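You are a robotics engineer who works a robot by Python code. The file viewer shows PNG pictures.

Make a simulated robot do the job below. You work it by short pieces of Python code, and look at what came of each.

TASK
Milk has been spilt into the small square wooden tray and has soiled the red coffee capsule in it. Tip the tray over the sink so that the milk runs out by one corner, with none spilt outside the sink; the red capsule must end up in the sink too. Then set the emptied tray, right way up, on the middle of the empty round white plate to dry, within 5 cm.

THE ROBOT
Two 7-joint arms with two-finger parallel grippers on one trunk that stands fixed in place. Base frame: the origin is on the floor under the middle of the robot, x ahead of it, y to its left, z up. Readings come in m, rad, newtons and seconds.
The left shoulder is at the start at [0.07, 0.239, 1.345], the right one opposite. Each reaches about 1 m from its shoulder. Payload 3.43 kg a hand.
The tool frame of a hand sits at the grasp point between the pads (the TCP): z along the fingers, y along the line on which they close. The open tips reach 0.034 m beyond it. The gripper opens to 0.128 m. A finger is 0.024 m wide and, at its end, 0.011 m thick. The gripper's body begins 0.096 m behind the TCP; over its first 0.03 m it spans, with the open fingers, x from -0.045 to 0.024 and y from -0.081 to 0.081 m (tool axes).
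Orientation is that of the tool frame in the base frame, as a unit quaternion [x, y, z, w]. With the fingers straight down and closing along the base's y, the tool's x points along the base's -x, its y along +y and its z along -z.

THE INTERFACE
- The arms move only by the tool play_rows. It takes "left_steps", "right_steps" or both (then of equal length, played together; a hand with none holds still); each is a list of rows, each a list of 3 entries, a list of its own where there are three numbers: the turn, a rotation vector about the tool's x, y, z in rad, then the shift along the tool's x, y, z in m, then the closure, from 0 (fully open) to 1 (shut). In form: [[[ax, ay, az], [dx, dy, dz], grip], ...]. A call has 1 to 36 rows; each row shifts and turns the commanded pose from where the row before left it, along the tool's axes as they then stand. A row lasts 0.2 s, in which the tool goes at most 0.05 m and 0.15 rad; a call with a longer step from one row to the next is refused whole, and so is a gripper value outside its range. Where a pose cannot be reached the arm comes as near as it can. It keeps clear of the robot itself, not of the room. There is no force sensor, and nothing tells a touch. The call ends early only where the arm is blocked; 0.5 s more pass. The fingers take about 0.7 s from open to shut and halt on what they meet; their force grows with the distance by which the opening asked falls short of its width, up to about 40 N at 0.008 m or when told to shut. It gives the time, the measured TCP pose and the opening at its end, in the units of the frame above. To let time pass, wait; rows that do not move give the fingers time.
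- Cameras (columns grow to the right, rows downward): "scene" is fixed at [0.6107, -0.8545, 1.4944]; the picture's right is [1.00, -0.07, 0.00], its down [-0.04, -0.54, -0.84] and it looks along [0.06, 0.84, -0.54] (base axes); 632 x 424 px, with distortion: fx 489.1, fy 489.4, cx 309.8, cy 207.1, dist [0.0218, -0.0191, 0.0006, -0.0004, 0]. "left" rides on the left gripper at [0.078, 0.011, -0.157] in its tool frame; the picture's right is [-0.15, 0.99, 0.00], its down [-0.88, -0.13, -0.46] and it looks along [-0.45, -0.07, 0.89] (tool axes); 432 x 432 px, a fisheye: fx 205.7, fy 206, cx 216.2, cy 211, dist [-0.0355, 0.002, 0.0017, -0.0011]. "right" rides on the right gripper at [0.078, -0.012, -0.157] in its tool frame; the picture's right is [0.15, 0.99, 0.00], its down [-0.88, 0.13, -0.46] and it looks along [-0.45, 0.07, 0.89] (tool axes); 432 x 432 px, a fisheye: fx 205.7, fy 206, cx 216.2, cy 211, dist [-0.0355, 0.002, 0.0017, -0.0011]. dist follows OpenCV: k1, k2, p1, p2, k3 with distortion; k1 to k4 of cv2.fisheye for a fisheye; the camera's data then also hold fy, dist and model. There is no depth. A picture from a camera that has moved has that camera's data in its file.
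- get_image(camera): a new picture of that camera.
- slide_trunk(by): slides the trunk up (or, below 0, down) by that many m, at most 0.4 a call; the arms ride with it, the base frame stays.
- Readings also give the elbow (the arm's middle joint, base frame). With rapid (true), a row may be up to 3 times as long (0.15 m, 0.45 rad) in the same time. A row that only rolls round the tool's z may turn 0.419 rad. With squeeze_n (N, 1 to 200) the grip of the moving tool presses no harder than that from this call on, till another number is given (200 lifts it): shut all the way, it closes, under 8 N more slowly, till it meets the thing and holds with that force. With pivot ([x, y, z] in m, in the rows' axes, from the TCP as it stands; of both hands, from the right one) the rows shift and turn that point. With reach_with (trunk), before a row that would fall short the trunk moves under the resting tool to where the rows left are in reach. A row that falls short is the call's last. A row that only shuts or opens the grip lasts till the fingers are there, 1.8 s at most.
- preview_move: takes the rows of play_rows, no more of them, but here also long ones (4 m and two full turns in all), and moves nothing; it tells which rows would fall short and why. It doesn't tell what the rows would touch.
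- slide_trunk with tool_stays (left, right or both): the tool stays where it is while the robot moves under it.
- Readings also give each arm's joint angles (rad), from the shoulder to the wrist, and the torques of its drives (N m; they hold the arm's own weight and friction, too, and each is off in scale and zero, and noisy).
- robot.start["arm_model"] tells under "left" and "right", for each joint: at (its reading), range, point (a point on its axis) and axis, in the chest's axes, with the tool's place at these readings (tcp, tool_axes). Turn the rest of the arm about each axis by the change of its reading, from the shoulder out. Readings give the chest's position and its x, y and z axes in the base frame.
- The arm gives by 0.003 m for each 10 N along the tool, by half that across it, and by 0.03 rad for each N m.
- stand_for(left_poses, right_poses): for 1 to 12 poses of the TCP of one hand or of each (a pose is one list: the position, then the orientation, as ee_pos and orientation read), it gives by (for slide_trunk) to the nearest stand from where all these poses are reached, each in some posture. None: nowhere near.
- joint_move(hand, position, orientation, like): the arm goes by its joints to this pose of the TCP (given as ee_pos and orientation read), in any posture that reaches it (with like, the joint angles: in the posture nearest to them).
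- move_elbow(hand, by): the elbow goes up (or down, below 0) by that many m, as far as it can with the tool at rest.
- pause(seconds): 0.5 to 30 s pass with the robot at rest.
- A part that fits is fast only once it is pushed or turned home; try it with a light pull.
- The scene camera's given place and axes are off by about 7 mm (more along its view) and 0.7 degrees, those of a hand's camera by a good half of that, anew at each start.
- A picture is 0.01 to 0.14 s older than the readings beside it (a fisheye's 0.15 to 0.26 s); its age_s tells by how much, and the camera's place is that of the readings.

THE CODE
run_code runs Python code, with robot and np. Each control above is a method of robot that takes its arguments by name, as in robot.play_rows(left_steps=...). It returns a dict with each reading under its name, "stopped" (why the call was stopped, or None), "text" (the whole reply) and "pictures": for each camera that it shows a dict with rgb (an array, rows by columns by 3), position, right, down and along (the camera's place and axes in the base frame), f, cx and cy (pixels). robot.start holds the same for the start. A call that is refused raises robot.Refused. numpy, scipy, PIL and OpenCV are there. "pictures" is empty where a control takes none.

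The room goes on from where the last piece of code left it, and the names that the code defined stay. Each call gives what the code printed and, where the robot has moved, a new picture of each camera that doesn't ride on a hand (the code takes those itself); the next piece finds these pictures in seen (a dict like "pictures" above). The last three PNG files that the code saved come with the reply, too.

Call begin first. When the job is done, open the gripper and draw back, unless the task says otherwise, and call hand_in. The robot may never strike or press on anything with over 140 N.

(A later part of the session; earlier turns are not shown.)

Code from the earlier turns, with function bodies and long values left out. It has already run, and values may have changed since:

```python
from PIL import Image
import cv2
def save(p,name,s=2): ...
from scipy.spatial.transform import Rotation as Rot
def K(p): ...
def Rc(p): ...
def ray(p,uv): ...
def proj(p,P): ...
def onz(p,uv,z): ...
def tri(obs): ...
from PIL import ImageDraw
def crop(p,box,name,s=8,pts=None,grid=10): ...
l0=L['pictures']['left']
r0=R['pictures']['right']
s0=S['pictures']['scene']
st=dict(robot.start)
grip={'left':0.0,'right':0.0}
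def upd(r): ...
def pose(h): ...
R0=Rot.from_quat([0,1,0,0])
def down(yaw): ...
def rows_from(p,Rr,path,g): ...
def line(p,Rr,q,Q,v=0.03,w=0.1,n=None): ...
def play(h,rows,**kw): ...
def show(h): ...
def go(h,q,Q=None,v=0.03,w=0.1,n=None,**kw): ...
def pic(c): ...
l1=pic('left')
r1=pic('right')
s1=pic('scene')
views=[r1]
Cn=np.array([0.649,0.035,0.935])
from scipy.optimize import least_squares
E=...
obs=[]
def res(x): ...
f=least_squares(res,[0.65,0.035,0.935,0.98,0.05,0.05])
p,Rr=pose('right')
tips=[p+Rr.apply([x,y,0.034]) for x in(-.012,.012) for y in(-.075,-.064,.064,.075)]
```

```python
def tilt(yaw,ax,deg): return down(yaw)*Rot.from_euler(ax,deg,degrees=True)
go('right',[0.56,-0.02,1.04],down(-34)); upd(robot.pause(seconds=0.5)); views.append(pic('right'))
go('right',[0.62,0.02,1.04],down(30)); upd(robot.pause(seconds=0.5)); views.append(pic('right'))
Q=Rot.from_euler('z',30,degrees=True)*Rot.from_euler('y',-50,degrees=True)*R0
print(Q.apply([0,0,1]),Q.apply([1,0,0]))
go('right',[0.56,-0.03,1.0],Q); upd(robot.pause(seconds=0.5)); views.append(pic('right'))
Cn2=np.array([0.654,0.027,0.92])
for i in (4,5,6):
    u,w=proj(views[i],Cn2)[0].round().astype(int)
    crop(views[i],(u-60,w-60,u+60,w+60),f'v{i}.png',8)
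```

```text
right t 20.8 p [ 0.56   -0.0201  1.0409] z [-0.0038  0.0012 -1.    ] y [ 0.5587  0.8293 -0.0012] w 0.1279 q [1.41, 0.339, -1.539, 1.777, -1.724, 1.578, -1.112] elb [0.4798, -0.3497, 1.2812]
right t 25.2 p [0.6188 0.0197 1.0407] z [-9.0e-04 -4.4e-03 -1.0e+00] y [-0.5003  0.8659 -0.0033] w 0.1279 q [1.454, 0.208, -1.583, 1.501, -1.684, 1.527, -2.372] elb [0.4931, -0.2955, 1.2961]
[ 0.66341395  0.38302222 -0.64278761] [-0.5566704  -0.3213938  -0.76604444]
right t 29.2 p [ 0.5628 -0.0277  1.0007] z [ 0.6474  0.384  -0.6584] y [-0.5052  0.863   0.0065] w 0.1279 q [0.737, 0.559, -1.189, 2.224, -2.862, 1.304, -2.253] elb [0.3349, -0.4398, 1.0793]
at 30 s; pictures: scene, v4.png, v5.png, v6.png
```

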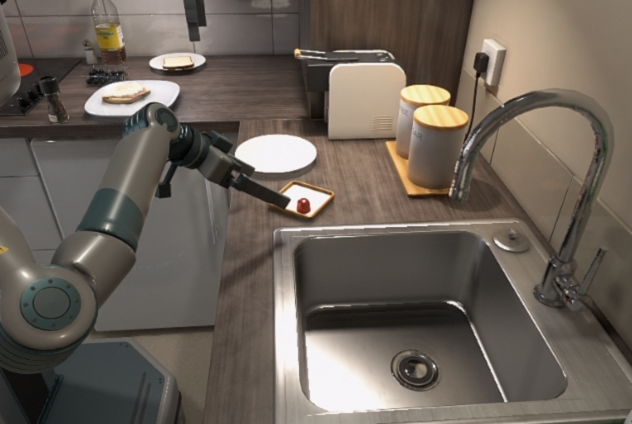

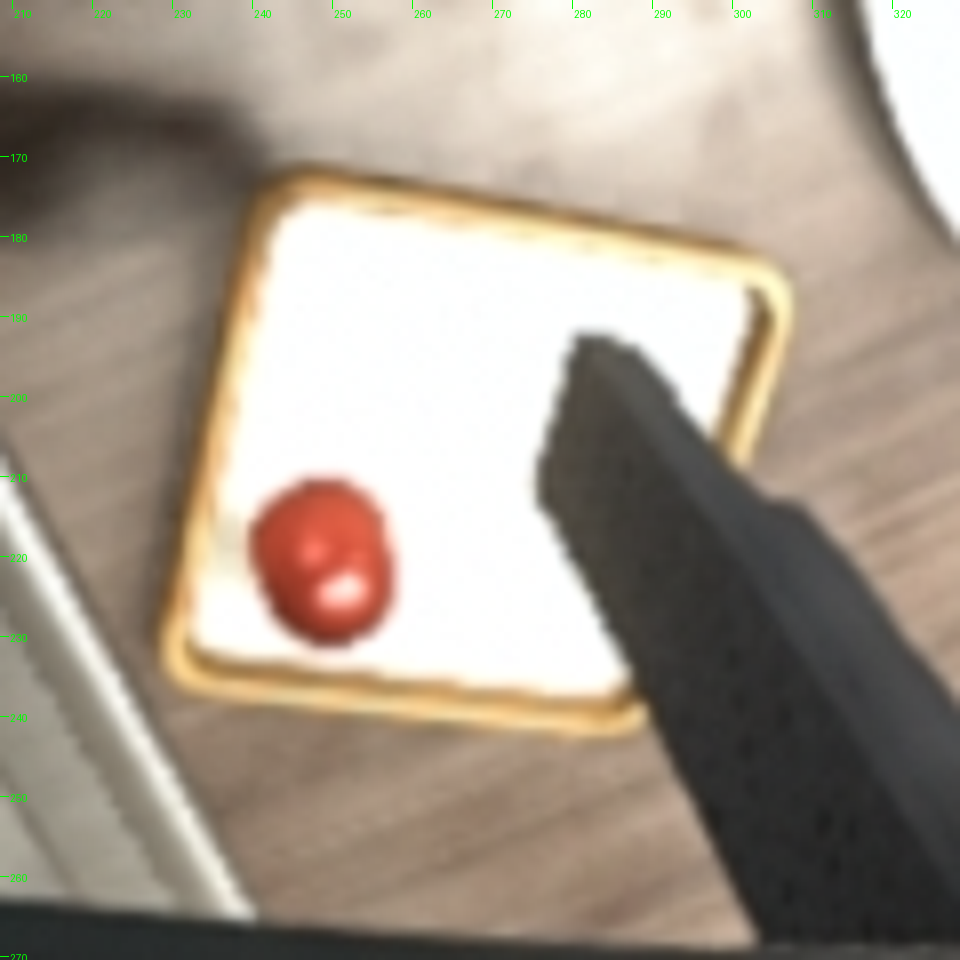

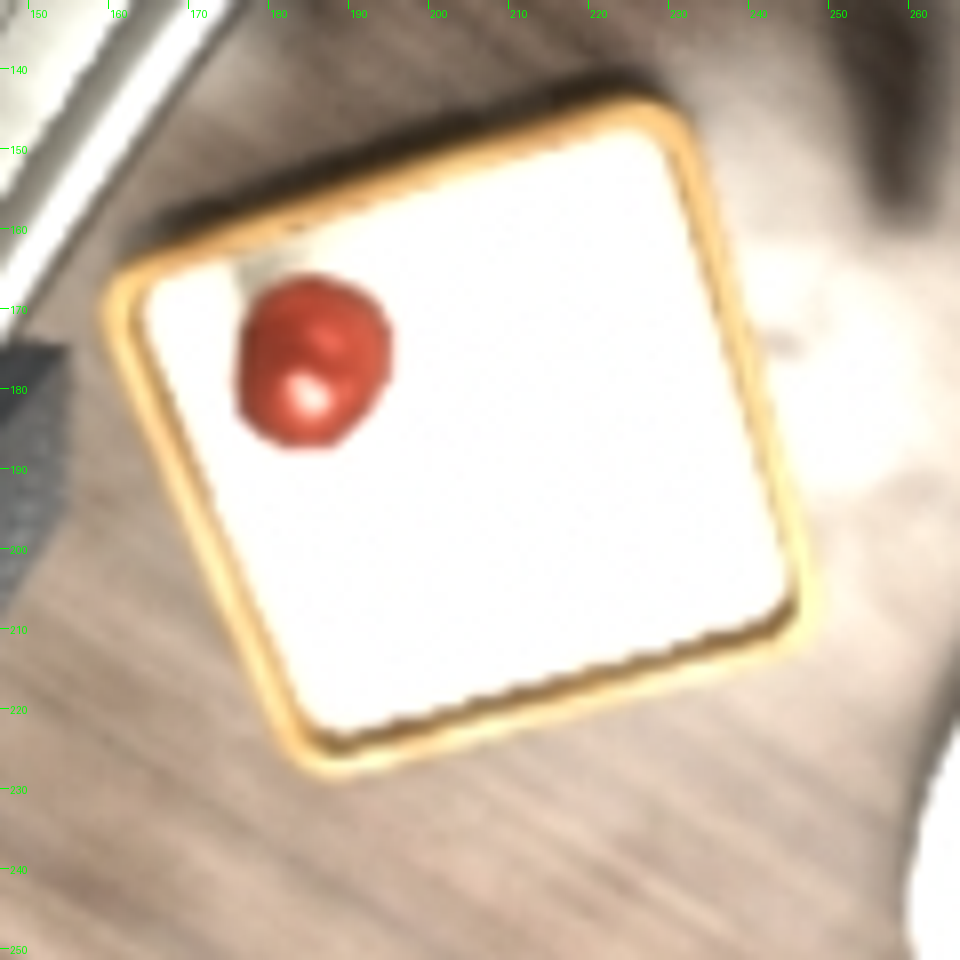

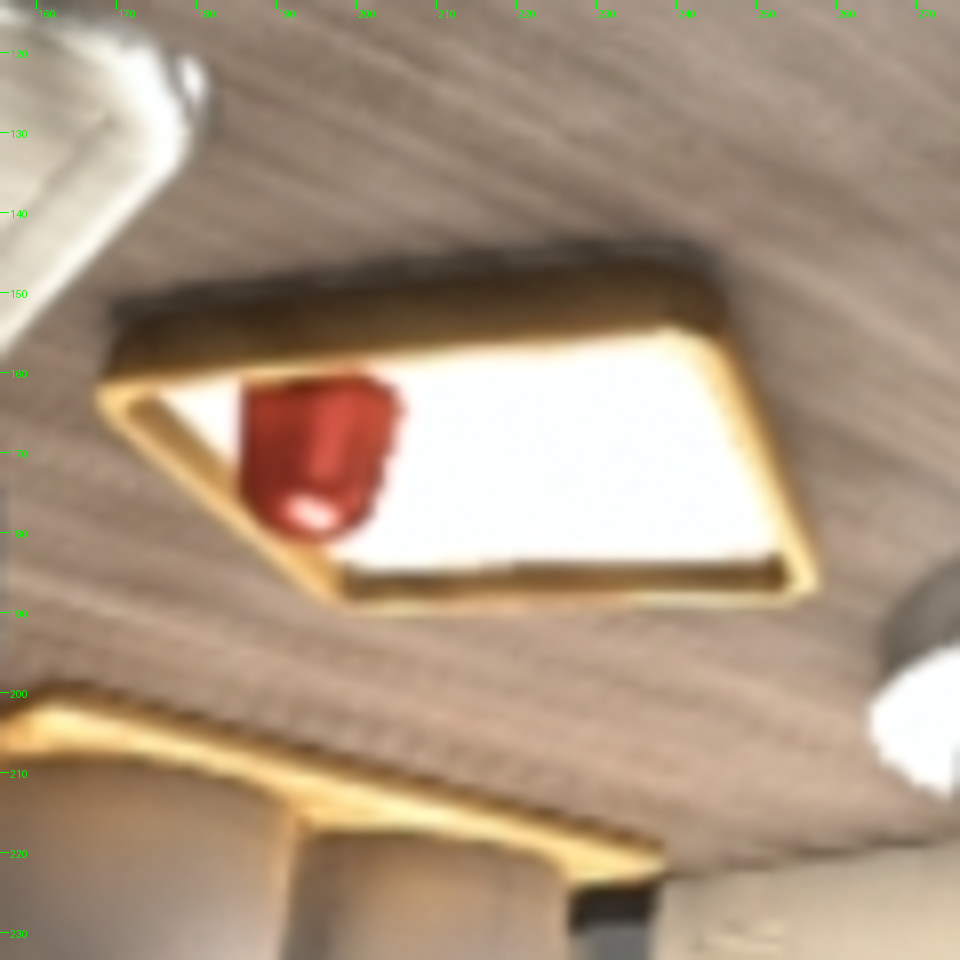

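```python
E2={4:[[(400,178),(560,208),(720,245)],[(785,350),(755,450)],[(560,735),(400,720),(230,699)],[(164,620),(198,440),(235,260)]],
5:[[(700,160),(752,340),(805,530)],[(740,672),(560,720),(390,768)],[(260,700),(190,540),(120,375)],[(200,238),(400,165),(570,107)]],
6:[[(745,400),(800,530)],[(750,606),(560,611),(400,614)],[(290,570),(140,448)],[]]}
obs2=list(obs)
for i,e in E2.items():
    u,w=proj(views[i],Cn2)[0].round().astype(int)
    for k,pts in enumerate(e):
        for X,Y in pts: obs2.append((views[i],(u-60+X/8-.5,w-60+Y/8-.5),k))
def corr(p,c):
    q=dict(p); M=Rc(p); M2=M@Rot.from_rotvec(c[:3]).as_matrix()
    q['right'],q['down'],q['along']=M2.T; q['position']=np.array(p['position'])+M@c[3:]; return q
# finger tips, in view 3
p3=np.array([0.6587,0.0983,1.0296]); z3=np.array([1.9e-3,-6e-4,-1]);y3=np.array([.5603,.8283,6e-4]);x3=np.cross(y3,z3)
tipobs=[((.012,-.064),(155.3,174.2)),((.012,.064),(280.0,192.2)),((-.012,.064),(275.0,212.0))]
def res2(x):
    cx,cy,z,a,h1,h2=x[:6]; c=x[6:]; o=[]
    for p,uv,k in obs2:
        q=corr(p,c); P=onz(q,uv,z); an=a+np.pi/2*(1-k); sc=abs(ray(q,uv)[1][2])
        o.append(((P[0]-cx)*np.cos(an)+(P[1]-cy)*np.sin(an)-(h1 if k%2 else h2))*sc/0.001)
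    q=corr(views[3],c)
    for (a_,b_),uv in tipobs: o+=list((proj(q,p3+a_*x3+b_*y3+.034*z3)[0]-uv)/0.7)
    return np.r_[o,c[:3]/0.005,c[3:]/0.003]
f=least_squares(res2,np.r_[0.654,0.027,0.92,0.975,0.055,0.055,np.zeros(6)],x_scale=0.01);print(f.x.round(4),np.degrees(f.x[3]),f.fun.round(1))
print(np.sqrt(np.diag(np.linalg.inv(f.jac.T@f.jac))).round(4))
cR=f.x[6:]; T=f.x[:6]
def rim(T,z=None,n=5):
    cx,cy,zz,a,h1,h2=T; e1=np.array([np.cos(a),np.sin(a),0]);e2=np.array([-np.sin(a),np.cos(a),0]);c=np.array([cx,cy,zz if z is None else z]);o=[]
    for s in np.linspace(-.85,.85,n): o+=[c+e1*h1+e2*h2*s,c-e1*h1+e2*h2*s,c+e2*h2+e1*h1*s,c-e2*h2+e1*h1*s]
    return np.array(o)
q=corr(views[6],cR);u,w=proj(views[6],Cn2)[0].round().astype(int)
crop(q,(u-60,w-60,u+60,w+60),'a.png',8,proj(q,np.r_[rim(T),rim(T,T[2]-0.012)]))
crop(s0,(255,165,345,235),'s.png',10,proj(s0,rim(T)))
```

```text
[ 6.529e-01  2.400e-02  9.231e-01  9.784e-01  5.520e-02  5.540e-02
  4.000e-04  2.800e-03 -1.900e-03 -2.000e-03  1.200e-03 -1.600e-03] 56.05931769689628 [ 1.4  0.8  0.9 -0.2  0.3  0.3 -0.6 -1.1 -1.  -0.4 -0.6 -0.5 -1.  -1.4
 -1.4 -0.4 -1.3 -0.9  0.4  0.2 -0.1 -0.7 -0.5 -0.9  1.   1.4  1.3  0.5
  1.   0.3  0.4  0.1  0.4 -0.3 -0.4  1.6  1.6  0.7  0.4  0.9  0.1  0.3
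 -0.1 -0.1  0.5  0.4 -2.2 -2.2 -2.  -1.  -1.2 -0.8  0.2  0.2  0.3  0.3
  1.1  1.8 -0.4 -0.4  1.9  2.1  1.8  0.1  0.6  0.3 -1.3 -1.1 -1.7 -2.3
 -1.   0.1  0.6 -0.4 -0.7  0.4 -0.5]
[0.0004 0.0004 0.0009 0.0052 0.0003 0.0003 0.0037 0.0035 0.0025 0.001
 0.0009 0.0009]
at 30 s; pictures: a.png, s.png
```

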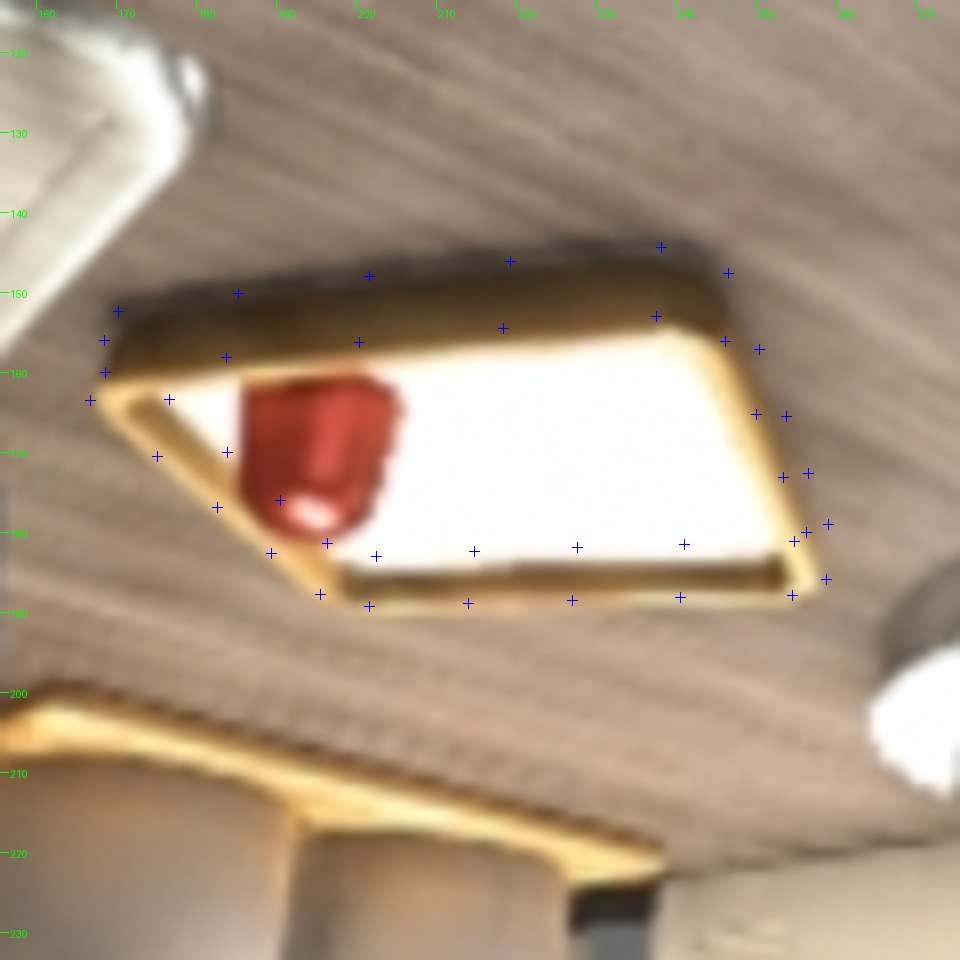

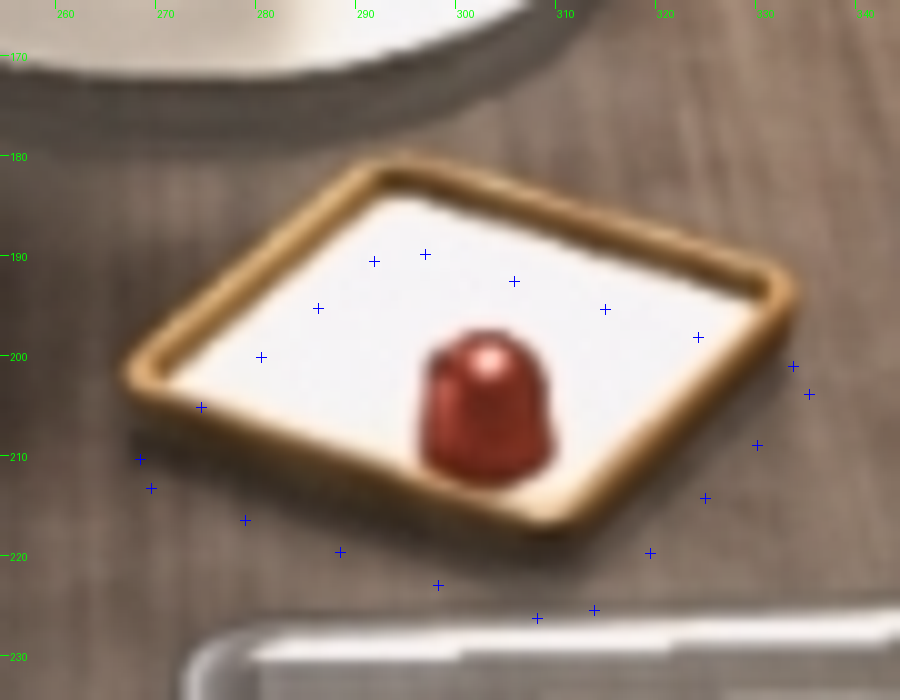

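```python
go('right',[0.62,0.0,1.06],down(30))
go('right',[0.653,0.024,1.05],down(-34))
# plate outline from the right camera
def plate_pts(v,seed):
    g=v['rgb'].min(2); m=(g>225).astype(np.uint8); m=cv2.morphologyEx(m,cv2.MORPH_OPEN,np.ones((5,5),np.uint8))
    n,lab=cv2.connectedComponents(m); u,w=proj(v,seed)[0].round().astype(int)
    c=max(cv2.findContours((lab==lab[w,u]).astype(np.uint8),cv2.RETR_EXTERNAL,cv2.CHAIN_APPROX_NONE)[0],key=len)[:,0]
    return c[::6]
po=[(corr(views[i],cR),uv) for i in (0,3) for uv in plate_pts(views[i],[0.6,0.225,0.93])]+[(l0,uv) for uv in plate_pts(l1,[0.6,0.225,0.93])[:0]]
def rp(x): return [np.hypot(*(onz(p,uv,x[2])[:2]-x[:2]))-x[3] for p,uv in po]
fp=least_squares(rp,[0.6,0.225,0.93,0.1],loss='soft_l1',f_scale=0.002);print('plate',fp.x,np.median(np.abs(fp.fun)))
# top-down mosaic on the counter plane
def ortho(v,z,name,x0=0.45,x1=1.1,y0=-0.55,y1=0.40,s=1000):
    X,Y=np.meshgrid(np.arange(x0,x1,1/s),np.arange(y1,y0,-1/s)); uv=proj(v,np.c_[X.ravel(),Y.ravel(),np.full(X.size,z)]).astype(np.float32)
    im=Image.fromarray(cv2.remap(v['rgb'],uv[:,0].reshape(X.shape),uv[:,1].reshape(X.shape),cv2.INTER_CUBIC)); d=ImageDraw.Draw(im)
    for x in np.arange(np.ceil(x0*20)/20,x1,.05):
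        for y in np.arange(np.ceil(y0*20)/20,y1,.05): d.ellipse([(x-x0)*s-1,(y1-y)*s-1,(x-x0)*s+1,(y1-y)*s+1],fill=(0,255,0))
        d.text(((x-x0)*s,0),f'{x:.2f}',fill=(0,255,0))
    for y in np.arange(np.ceil(y0*20)/20,y1,.05): d.text((0,(y1-y)*s),f'{y:.2f}',fill=(0,255,0))
    im.save(name)
ortho(corr(views[0],cR),0.912,'a.png'); 
# correct the scene camera by the tray's rim
sc_obs=[((267.8,201.5),180+56-45),((293,180.8),101),((333.5,193.5),11),((309.5,217),-79)]
def rs(c):
    q=corr(s0,np.r_[c]); return np.r_[np.concatenate([proj(q,[T[0]+.0735*np.cos(np.radians(a)),T[1]+.0735*np.sin(np.radians(a)),0.924])[0]-uv for uv,a in sc_obs]),c[:3]/0.012,c[3:]/0.007]
fs=least_squares(rs,np.zeros(6),x_scale=.01);cS=fs.x;print(cS,fs.fun.round(1))
ortho(corr(s0,cS),0.912,'b.png')
```

```text
right t 32.9 p [6.1940e-01 2.0000e-04 1.0603e+00] z [ 0.  0. -1.] y [-0.5003  0.8659  0.    ] w 0.1279 q [1.307, 0.237, -1.321, 1.548, -1.84, 1.742, -2.409] elb [0.4802, -0.3111, 1.2476]
right t 37.0 p [0.6539 0.0234 1.0495] z [-0.0031 -0.0032 -1.    ] y [ 0.5603  0.8283 -0.0044] w 0.1279 q [1.274, 0.138, -1.257, 1.361, -1.923, 1.763, -1.403] elb [0.482, -0.2683, 1.2345]
plate [0.60141805 0.22392323 0.92667659 0.09909403] 0.0005892294314435581
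[-0.01398674  0.00230479 -0.00527136  0.00055741  0.00468097 -0.00138835] [-0.6  0.8  0.2 -0.1  0.3 -0.3  0.2 -0.3 -1.2  0.2 -0.4  0.1  0.7 -0.2]
at 37 s; pictures: scene, a.png, b.png
```

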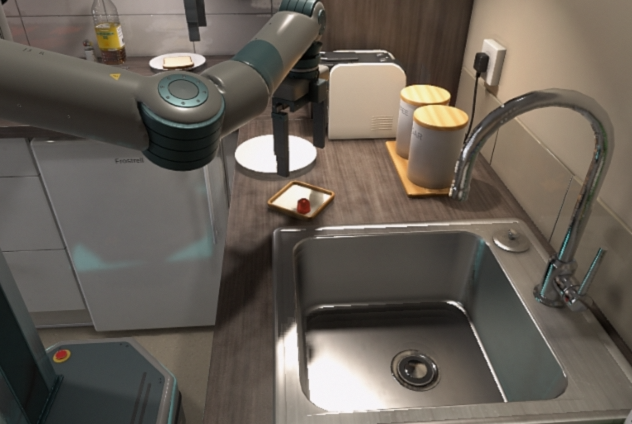

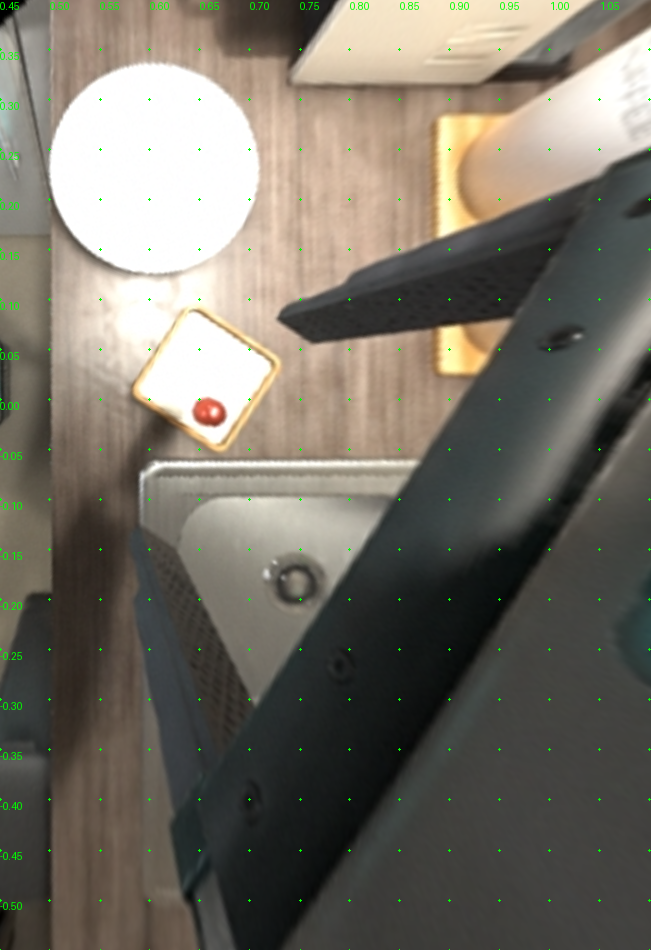

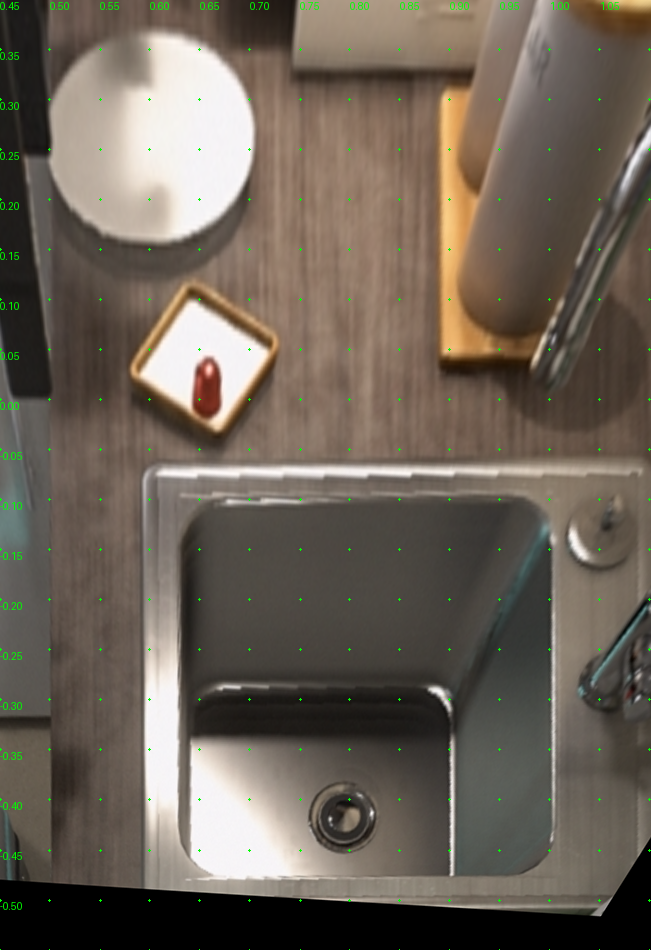

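```python
qs=corr(s0,cS)
for uv in [(458,198),(470,140),(500,110),(555,90)]:
    o,d=ray(qs,uv); print('faucet',(o+d*(-0.285-o[1])/d[1]).round(3))
print('drain',tri([(qs,(415,370)),(corr(r0,cR),(202,228.5)),(corr(views[0],cR),(172,244))]))
def pourpose(th,yaw):
    ax=np.array([np.cos(np.radians(yaw+45)),np.sin(np.radians(yaw+45)),0])
    return Rot.from_rotvec(ax*np.radians(th))*down(yaw)
p,Rr=pose('right')
for yaw in (-34,-45,-65,-85):
    path=[(np.array([0.653,0.024,0.949]),down(-34)),(np.array([0.653,0.024,0.99]),down(-34)),(np.array([0.735,-0.22,0.99]),down(yaw))]
    for th in range(10,125,10): path.append((np.array([0.735,-0.22,0.99+0.07*max(0,th-40)/80]),pourpose(th,yaw)))
    r=robot.preview_move(right_steps=rows_from(p,Rr,path,0)); print(yaw,r['text'])
print(r.keys())
```

```text
faucet [ 0.863 -0.285  1.114]
faucet [ 0.863 -0.285  1.205]
faucet [ 0.894 -0.285  1.247]
faucet [ 0.959 -0.285  1.272]
drain (array([ 0.84684031, -0.28131714,  0.72911302]), [0.0034, 0.001, 0.0044])
-34 right hand would fall short: row 10, 11, 12, 13, 14, 15 (row 10: the arm is stretched; short by 0.003 m and 0.07 rad; the last pose is in reach with the trunk moved by -0.15 m; with reach_with the robot looks for a place from which the rows are in reach)
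-45 right hand would fall short: row 13, 14, 15 (row 13: the arm is stretched; short by 0.006 m and 0.14 rad; the last pose is in reach with the trunk moved by -0.1 m; with reach_with the robot looks for a place from which the rows are in reach)
-65 every row is in reach
-85 every row is in reach
dict_keys(['stopped', 'text', 'every row is in reach', 'pictures'])
at 37 s; pictures: scene
```

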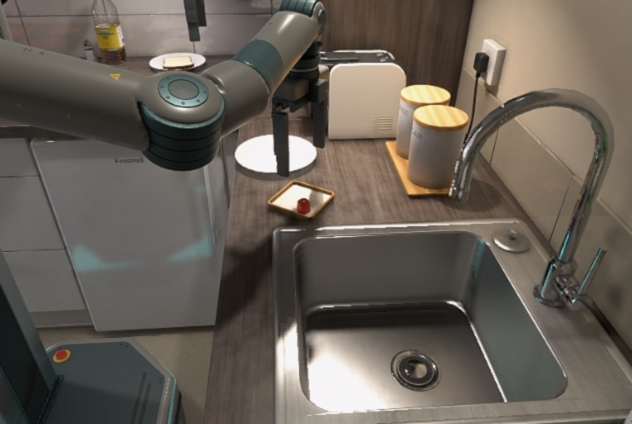

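```python
YAW=-70
def pourpos(th): return np.array([0.742,-0.205,0.97+0.12*np.clip((th-35)/75,0,1)])
def clear(th):
    Q=pourpose(th,YAW);P=pourpos(th)
    pts=np.array([[x,y,z] for x in(-.05,0,.03) for y in(-.09,0,.09) for z in(-.096,-.13,-.17)])
    W=P+Q.apply(pts); fz=np.array([[0.863,-0.285,z] for z in np.arange(1.11,1.23,.01)])
    return np.linalg.norm(W[:,None]-fz[None],axis=2).min().round(3),W[:,2].min().round(3),(P+Q.apply([0,0,-.236])).round(3)
for th in range(0,121,15):print(th,clear(th))
go('right',[0.742,-0.205,1.0],down(YAW))
go('right',pourpos(30),pourpose(30,YAW)); a=pic('scene')
go('right',pourpos(65),pourpose(65,YAW)); b=pic('scene')
go('right',pourpos(95),pourpose(95,YAW))
save(a,'a.png');save(b,'b.png')
```

```text
0 (np.float64(0.067), np.float64(1.066), array([ 0.742, -0.205,  1.206]))
15 (np.float64(0.045), np.float64(1.037), array([ 0.716, -0.26 ,  1.198]))
30 (np.float64(0.05), np.float64(1.004), array([ 0.692, -0.312,  1.174]))
45 (np.float64(0.063), np.float64(0.984), array([ 0.671, -0.356,  1.153]))
60 (np.float64(0.071), np.float64(0.972), array([ 0.656, -0.39 ,  1.128]))
75 (np.float64(0.082), np.float64(0.963), array([ 0.646, -0.412,  1.095]))
90 (np.float64(0.09), np.float64(0.959), array([ 0.642, -0.419,  1.058]))
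105 (np.float64(0.094), np.float64(0.942), array([ 0.646, -0.412,  1.021]))
120 (np.float64(0.098), np.float64(0.919), array([ 0.656, -0.39 ,  0.972]))
right t 40.2 p [ 0.7419 -0.2043  1.0002] z [ 0.0011  0.0016 -1.    ] y [0.94   0.3412 0.0016] w 0.1279 q [1.206, 0.422, -1.159, 1.166, -1.977, 1.658, -1.264] elb [0.4489, -0.387, 1.2189]
right t 42.4 p [ 0.7423 -0.2055  0.9696] z [ 0.2139  0.4495 -0.8673] y [0.8998 0.255  0.3541] w 0.1279 q [0.967, 0.602, -0.939, 1.325, -1.81, 1.243, -1.419] elb [0.3819, -0.4582, 1.1569]
right t 44.7 p [ 0.7403 -0.2061  1.0177] z [ 0.3827  0.8218 -0.4221] y [ 0.7681 -0.0292  0.6396] w 0.1279 q [0.703, 0.642, -0.606, 1.34, -1.365, 0.974, -1.855] elb [0.3198, -0.4792, 1.0973]
right t 46.9 p [ 0.7439 -0.2054  1.0664] z [0.4188 0.9039 0.087 ] y [ 0.6159 -0.3531  0.7043] w 0.1279 q [0.564, 0.473, -0.291, 1.196, -0.97, 1.059, -2.293] elb [0.3018, -0.428, 1.0419]
at 47 s; pictures: scene, a.png, b.png
```

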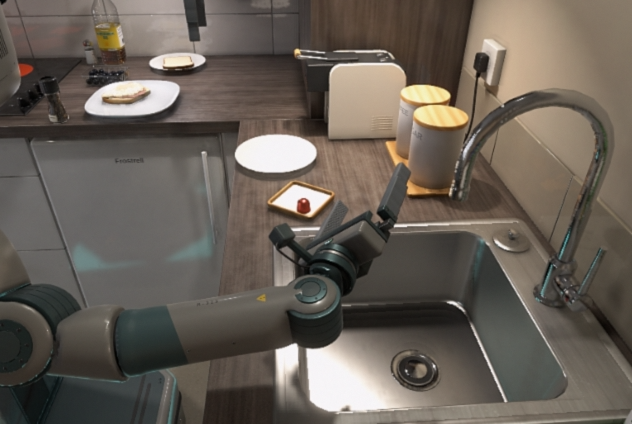

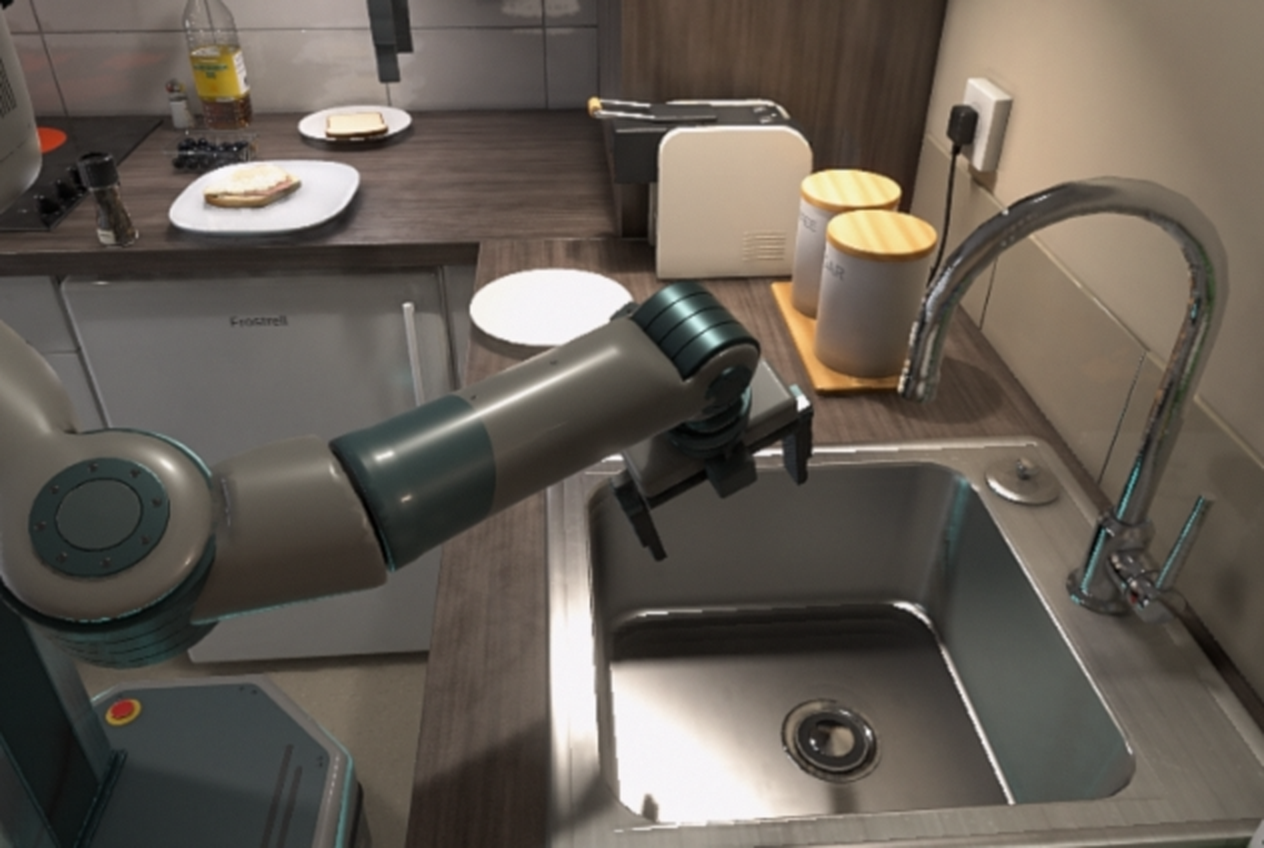

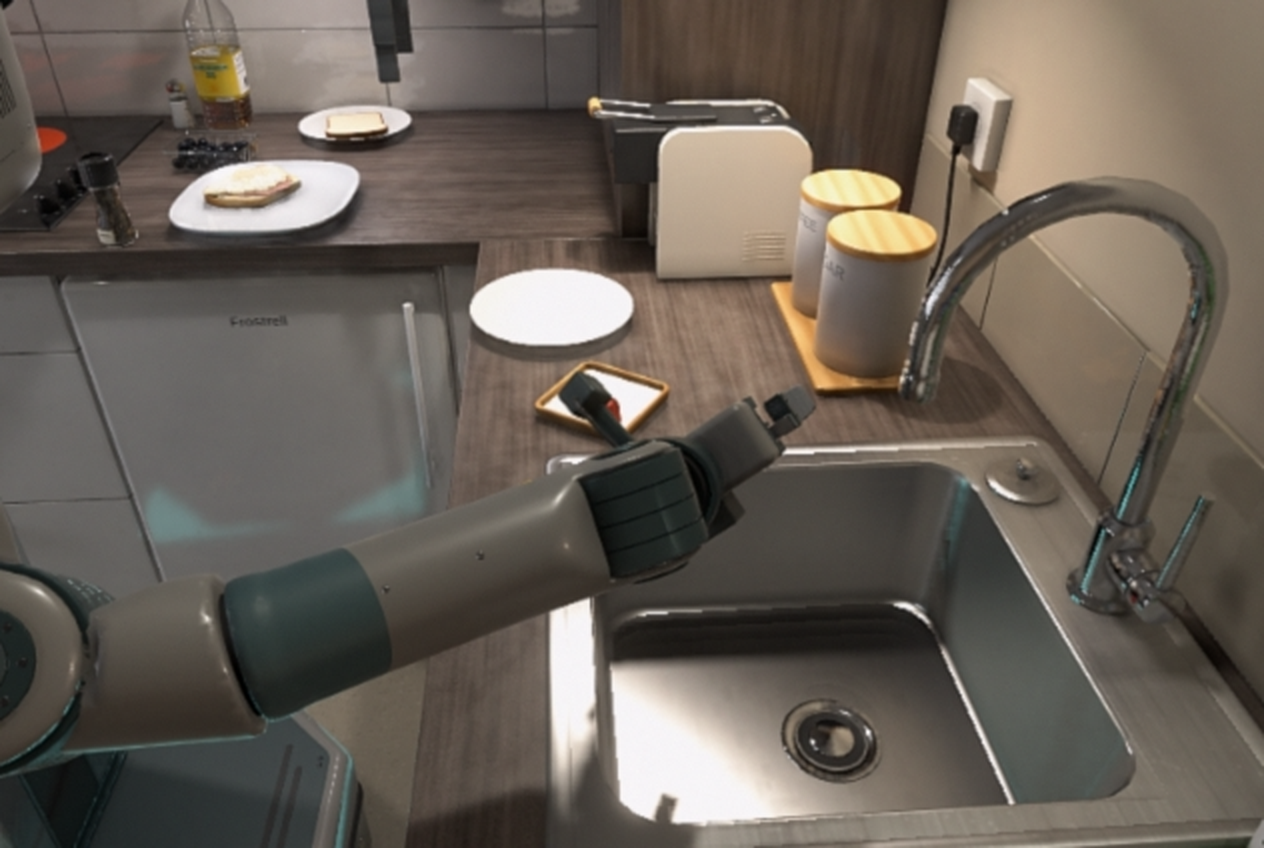

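```python
go('right',pourpos(50)+[0,0,.02],pourpose(50,YAW))
go('right',[0.735,-0.195,1.03],down(YAW))
go('right',[0.653,0.024,1.03],down(-34))
go('right',[0.653,0.024,0.97],down(-34),v=0.015)
upd(robot.pause(seconds=0.5)); show('right')
v=pic('right'); q=corr(v,cR); p,Rr=pose('right')
crop(q,(135,110,300,260),'a.png',6,proj(q,rim(T)))
s=pic('scene');crop(s,(250,140,350,235),'s.png',8)
```

```text
right t 50.0 p [ 0.7404 -0.2048  1.0141] z [ 0.3237  0.6983 -0.6384] y [0.8306 0.1135 0.5452] w 0.1279 q [0.841, 0.677, -0.775, 1.391, -1.564, 1.051, -1.604] elb [0.3449, -0.491, 1.1366]
right t 53.2 p [ 0.7362 -0.1948  1.0295] z [ 0.0034  0.0049 -1.    ] y [0.94   0.3412 0.0049] w 0.1279 q [1.262, 0.435, -1.199, 1.216, -1.918, 1.679, -1.208] elb [0.4568, -0.3947, 1.2394]
right t 56.2 p [0.6521 0.0246 1.0299] z [-0.0024 -0.0076 -1.    ] y [ 0.5635  0.8261 -0.0076] w 0.1279 q [1.267, 0.136, -1.299, 1.346, -1.922, 1.723, -1.4] elb [0.4833, -0.2667, 1.2284]
right t 57.9 p [0.6553 0.0252 0.9692] z [-0.005  -0.0027 -1.    ] y [ 0.5587  0.8293 -0.005 ] w 0.1279 q [1.203, 0.133, -1.346, 1.292, -1.969, 1.628, -1.445] elb [0.4732, -0.2667, 1.2039]
right t 58.4 p [0.6551 0.0253 0.9691] z [-0.0031 -0.0032 -1.    ] y [ 0.5587  0.8293 -0.0044] w 0.1279 q [1.203, 0.133, -1.346, 1.293, -1.97, 1.628, -1.445] elb [0.4732, -0.2667, 1.2039]
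at 58 s; pictures: scene, a.png, s.png
```

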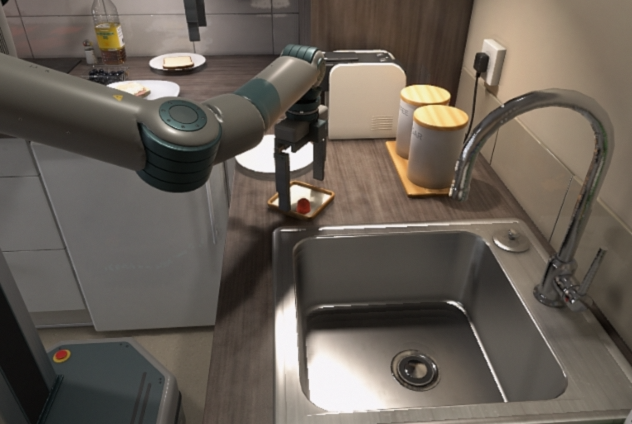

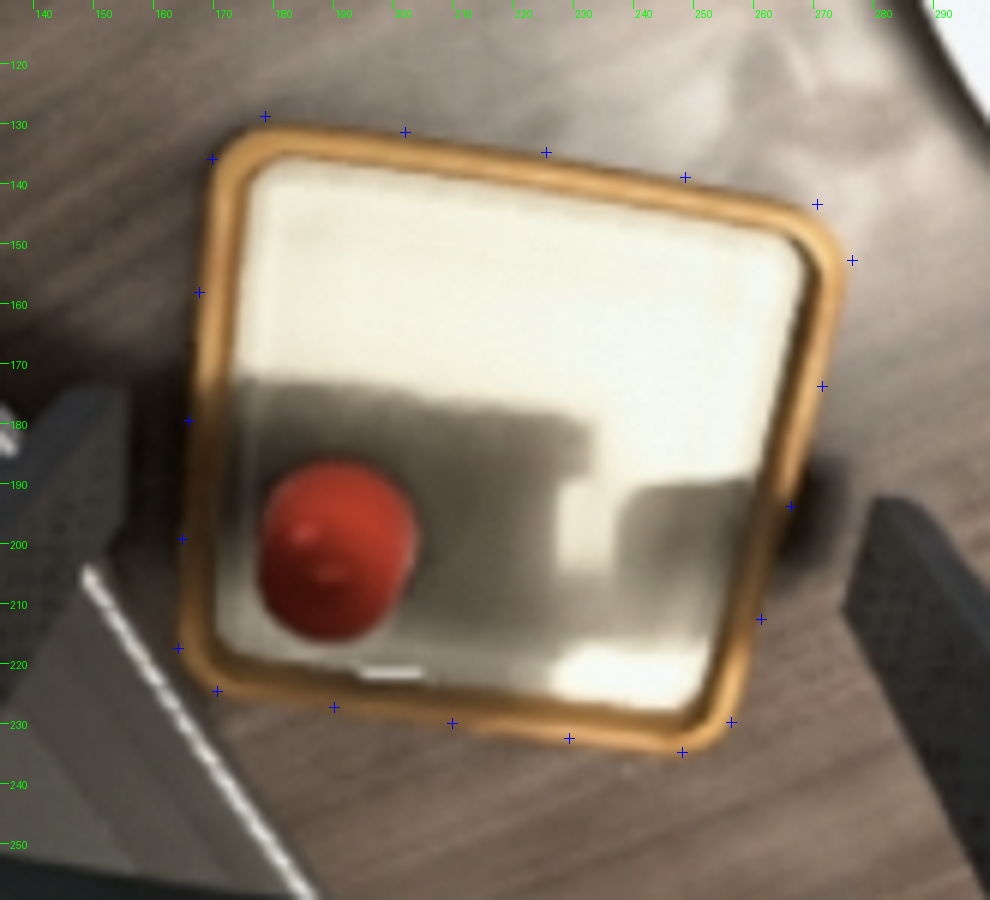

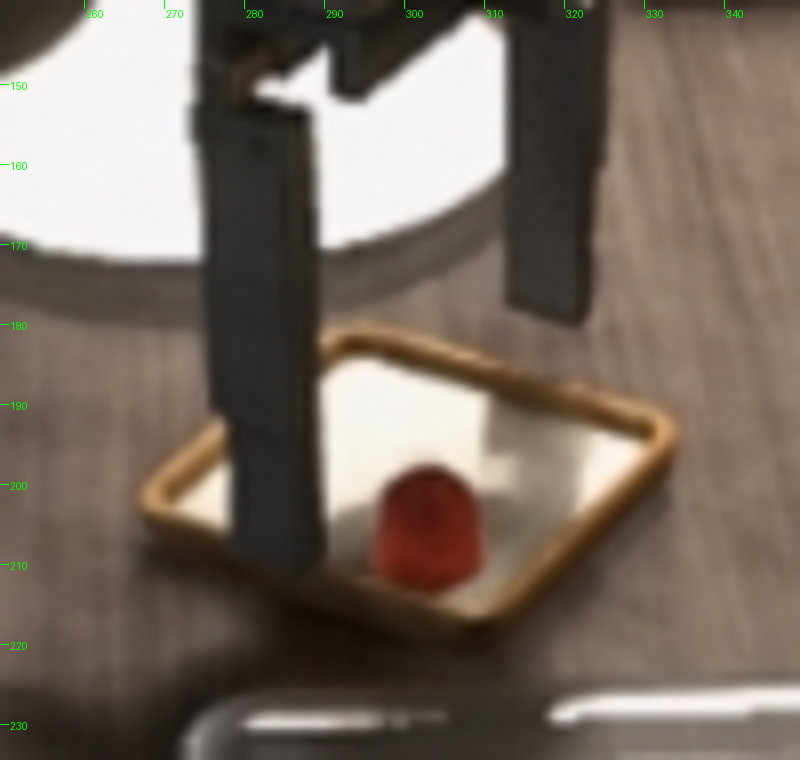

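```python
go('right',[0.653,0.024,0.954],down(-34),n=8)
upd(robot.pause(seconds=0.5)); show('right'); print(st['right_joint torques'])
z0=pose('right')[0][2]
for i in range(1,10):
    play('right',[[[0,0,0],[0,0,0.00075],0]]*2+[[[0,0,0],[0,0,0],0]])
    p=pose('right')[0]; lag=p[2]-(z0-0.0015*i); print(i,p,round(lag,4),st['right_joint torques'])
    if lag>0.0018: break
v=pic('right'); q=corr(v,cR)
crop(q,(135,110,300,260),'a.png',6,proj(q,rim(T)))
s=pic('scene');crop(s,(250,140,350,235),'s.png',8)
```

```text
right t 60.2 p [0.6521 0.0229 0.9558] z [ 0.0037  0.0052 -1.    ] y [0.5567 0.8307 0.0063] w 0.1279 q [1.182, 0.14, -1.356, 1.297, -1.986, 1.599, -1.443] elb [0.4689, -0.2675, 1.1927]
right t 60.7 p [0.6522 0.0227 0.9556] z [ 0.0037  0.0052 -1.    ] y [0.5567 0.8307 0.0063] w 0.1279 q [1.182, 0.141, -1.356, 1.297, -1.986, 1.599, -1.445] elb [0.4689, -0.2675, 1.1927]
[30.65, -1.42, 8.71, 3.98, -0.12, 0.23, -0.04]
1 [0.6515 0.0243 0.9523] -0.0018 [30.1, -2.27, 8.57, 3.65, -0.17, 0.13, -0.06]
2 [0.652  0.0243 0.9515] -0.0011 [29.91, -1.38, 8.52, 4.18, -0.17, 0.14, 0.01]
3 [0.6516 0.0249 0.9504] -0.0007 [30.24, -2.32, 8.56, 3.71, -0.16, 0.16, -0.05]
4 [0.6518 0.0237 0.9478] -0.0018 [30.13, -2.43, 8.76, 3.85, -0.18, 0.27, -0.08]
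5 [0.6516 0.0228 0.9464] -0.0017 [30.05, -2.29, 8.47, 3.99, -0.14, 0.18, -0.04]
6 [0.6518 0.0239 0.9444] -0.0022 [29.95, -2.43, 8.38, 3.92, -0.18, 0.11, -0.04]
7 [0.6518 0.024  0.9442] -0.0009 [29.73, -2.26, 7.81, 3.75, 0.0, 0.19, -0.08]
8 [0.6521 0.0244 0.9443] 0.0007 [28.36, -1.87, 7.18, 3.14, -0.07, 0.14, -0.07]
9 [0.6521 0.0244 0.9443] 0.0022 [25.69, -1.48, 6.04, 2.62, -0.21, -0.11, -0.06]
at 67 s; pictures: scene, a.png, s.png
```

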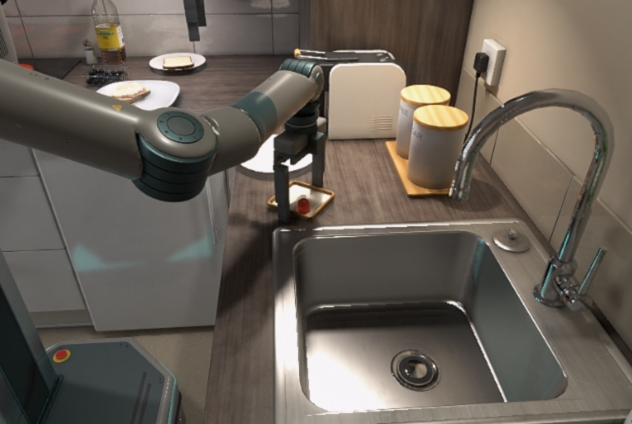

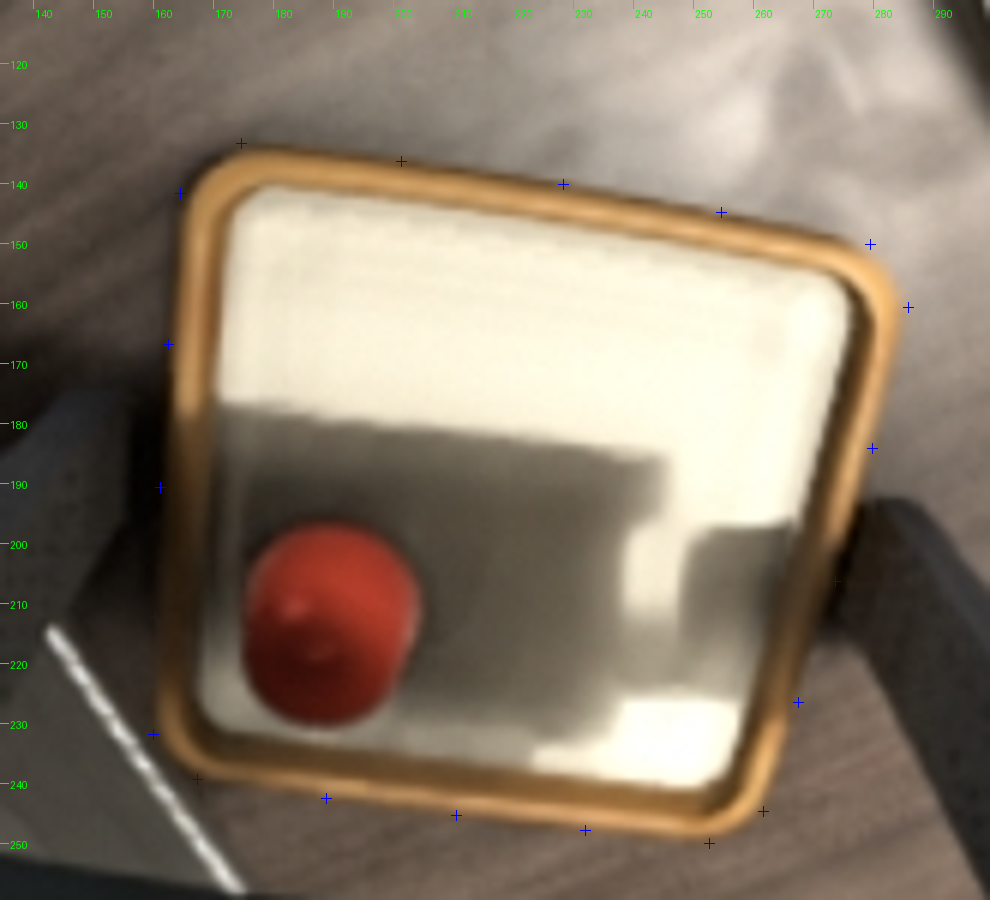

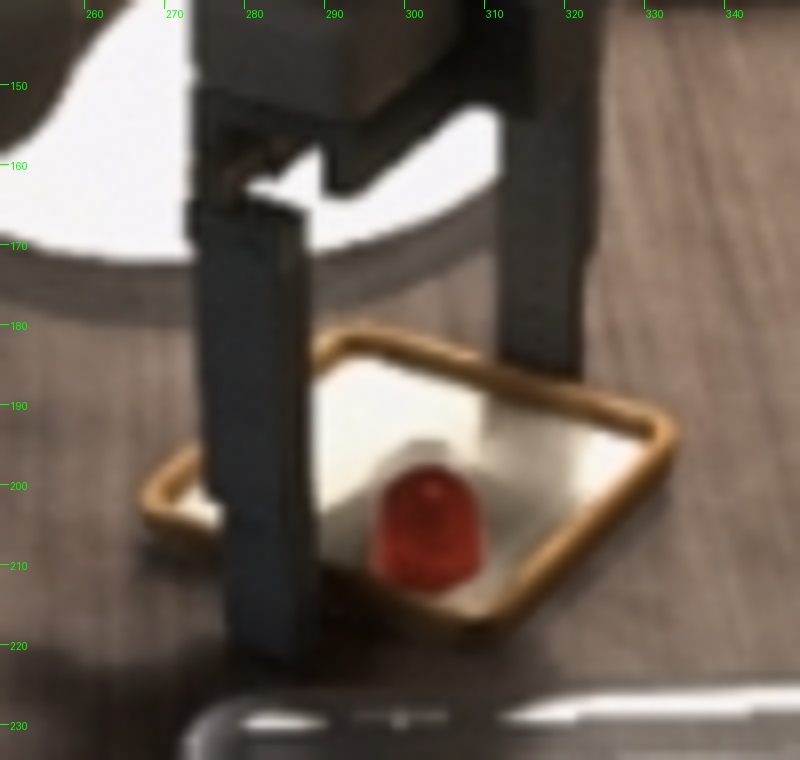

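```python
play('right',[[[0,0,0],[0,0,-0.002],0]]*3+[[[0,0,0],[0,0,0],0]]*2); show('right')
Z=[0,0,0]
for g in (0.05,0.10,0.127,0.154,0.181,0.21):
    play('right',[[Z,Z,g]]); print(g,st['right_gripper_width'],st['right_ee_pos'])
grip['right']=0.21
upd(robot.pause(seconds=0.8)); show('right')
v=pic('right'); q=corr(v,cR); vg=v
crop(q,(135,110,300,260),'a.png',6,proj(q,rim(T)))
s=pic('scene');crop(s,(250,140,350,235),'s.png',8)
```

```text
right t 68.2 p [0.6521 0.022  0.9457] z [ 0.0031  0.0032 -1.    ] y [0.5567 0.8307 0.0044] w 0.1279 q [1.161, 0.138, -1.344, 1.288, -2.011, 1.597, -1.456] elb [0.4651, -0.2702, 1.1865]
0.05 0.122 [0.6522, 0.0221, 0.9457]
0.1 0.115 [0.6523, 0.0223, 0.9457]
0.127 0.1123 [0.6524, 0.0224, 0.9456]
0.154 0.1101 [0.6518, 0.0225, 0.9457]
0.181 0.1095 [0.651, 0.0229, 0.9461]
0.21 0.1092 [0.651, 0.0229, 0.9461]
right t 72.8 p [0.6511 0.0229 0.9461] z [ 6.0e-04  1.9e-03 -1.0e+00] y [0.5567 0.8307 0.0019] w 0.1092 q [1.162, 0.134, -1.344, 1.283, -2.009, 1.6, -1.457] elb [0.4661, -0.2678, 1.1846]
at 73 s; pictures: scene, a.png, s.png
```

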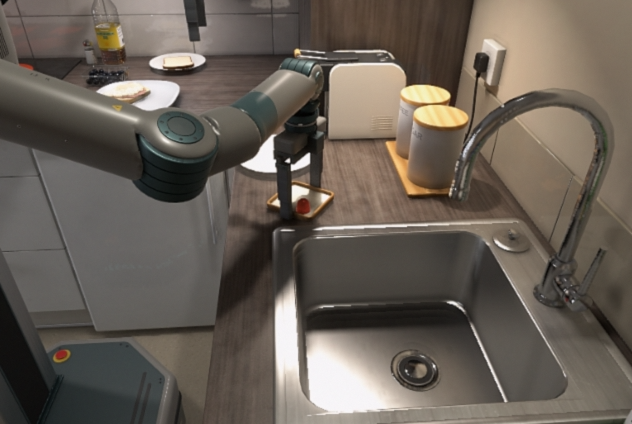

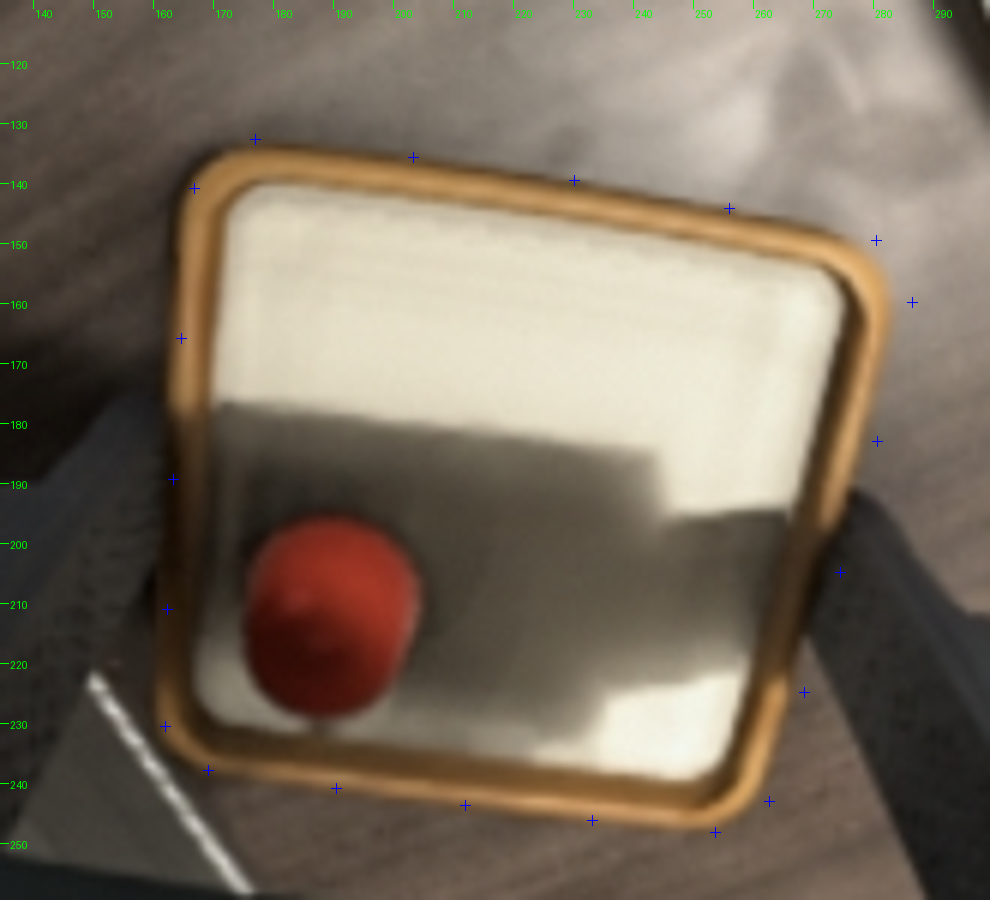

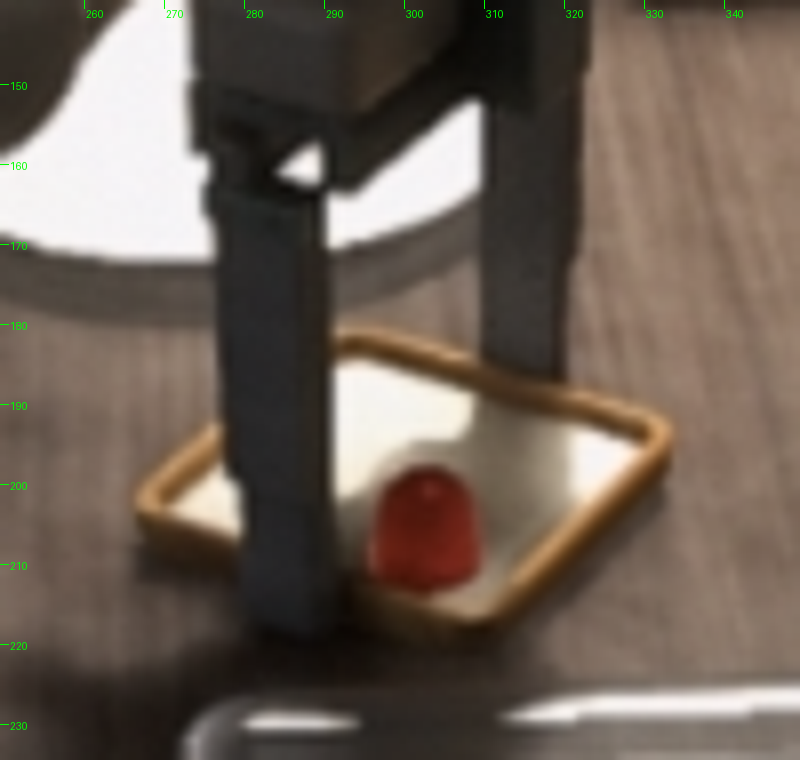

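```python
pg,Rg=pose('right')
n=18; s_=np.diff(np.r_[0,(1-np.cos(np.pi*np.arange(1,n+1)/n))/2])
play('right',[[Z,[0,0,-0.035*d],0.21] for d in s_]); upd(robot.pause(seconds=0.6)); show('right')
v=pic('right')
crop(v,(135,110,300,260),'a.png',6)
s=pic('scene');crop(s,(250,140,350,235),'s.png',8)
```

```text
right t 77.3 p [0.6513 0.024  0.9809] z [-0.0013  0.0025 -1.    ] y [0.5567 0.8307 0.0013] w 0.1092 q [1.206, 0.141, -1.326, 1.319, -1.97, 1.651, -1.433] elb [0.4736, -0.2683, 1.2048]
at 77 s; pictures: scene, a.png, s.png
```

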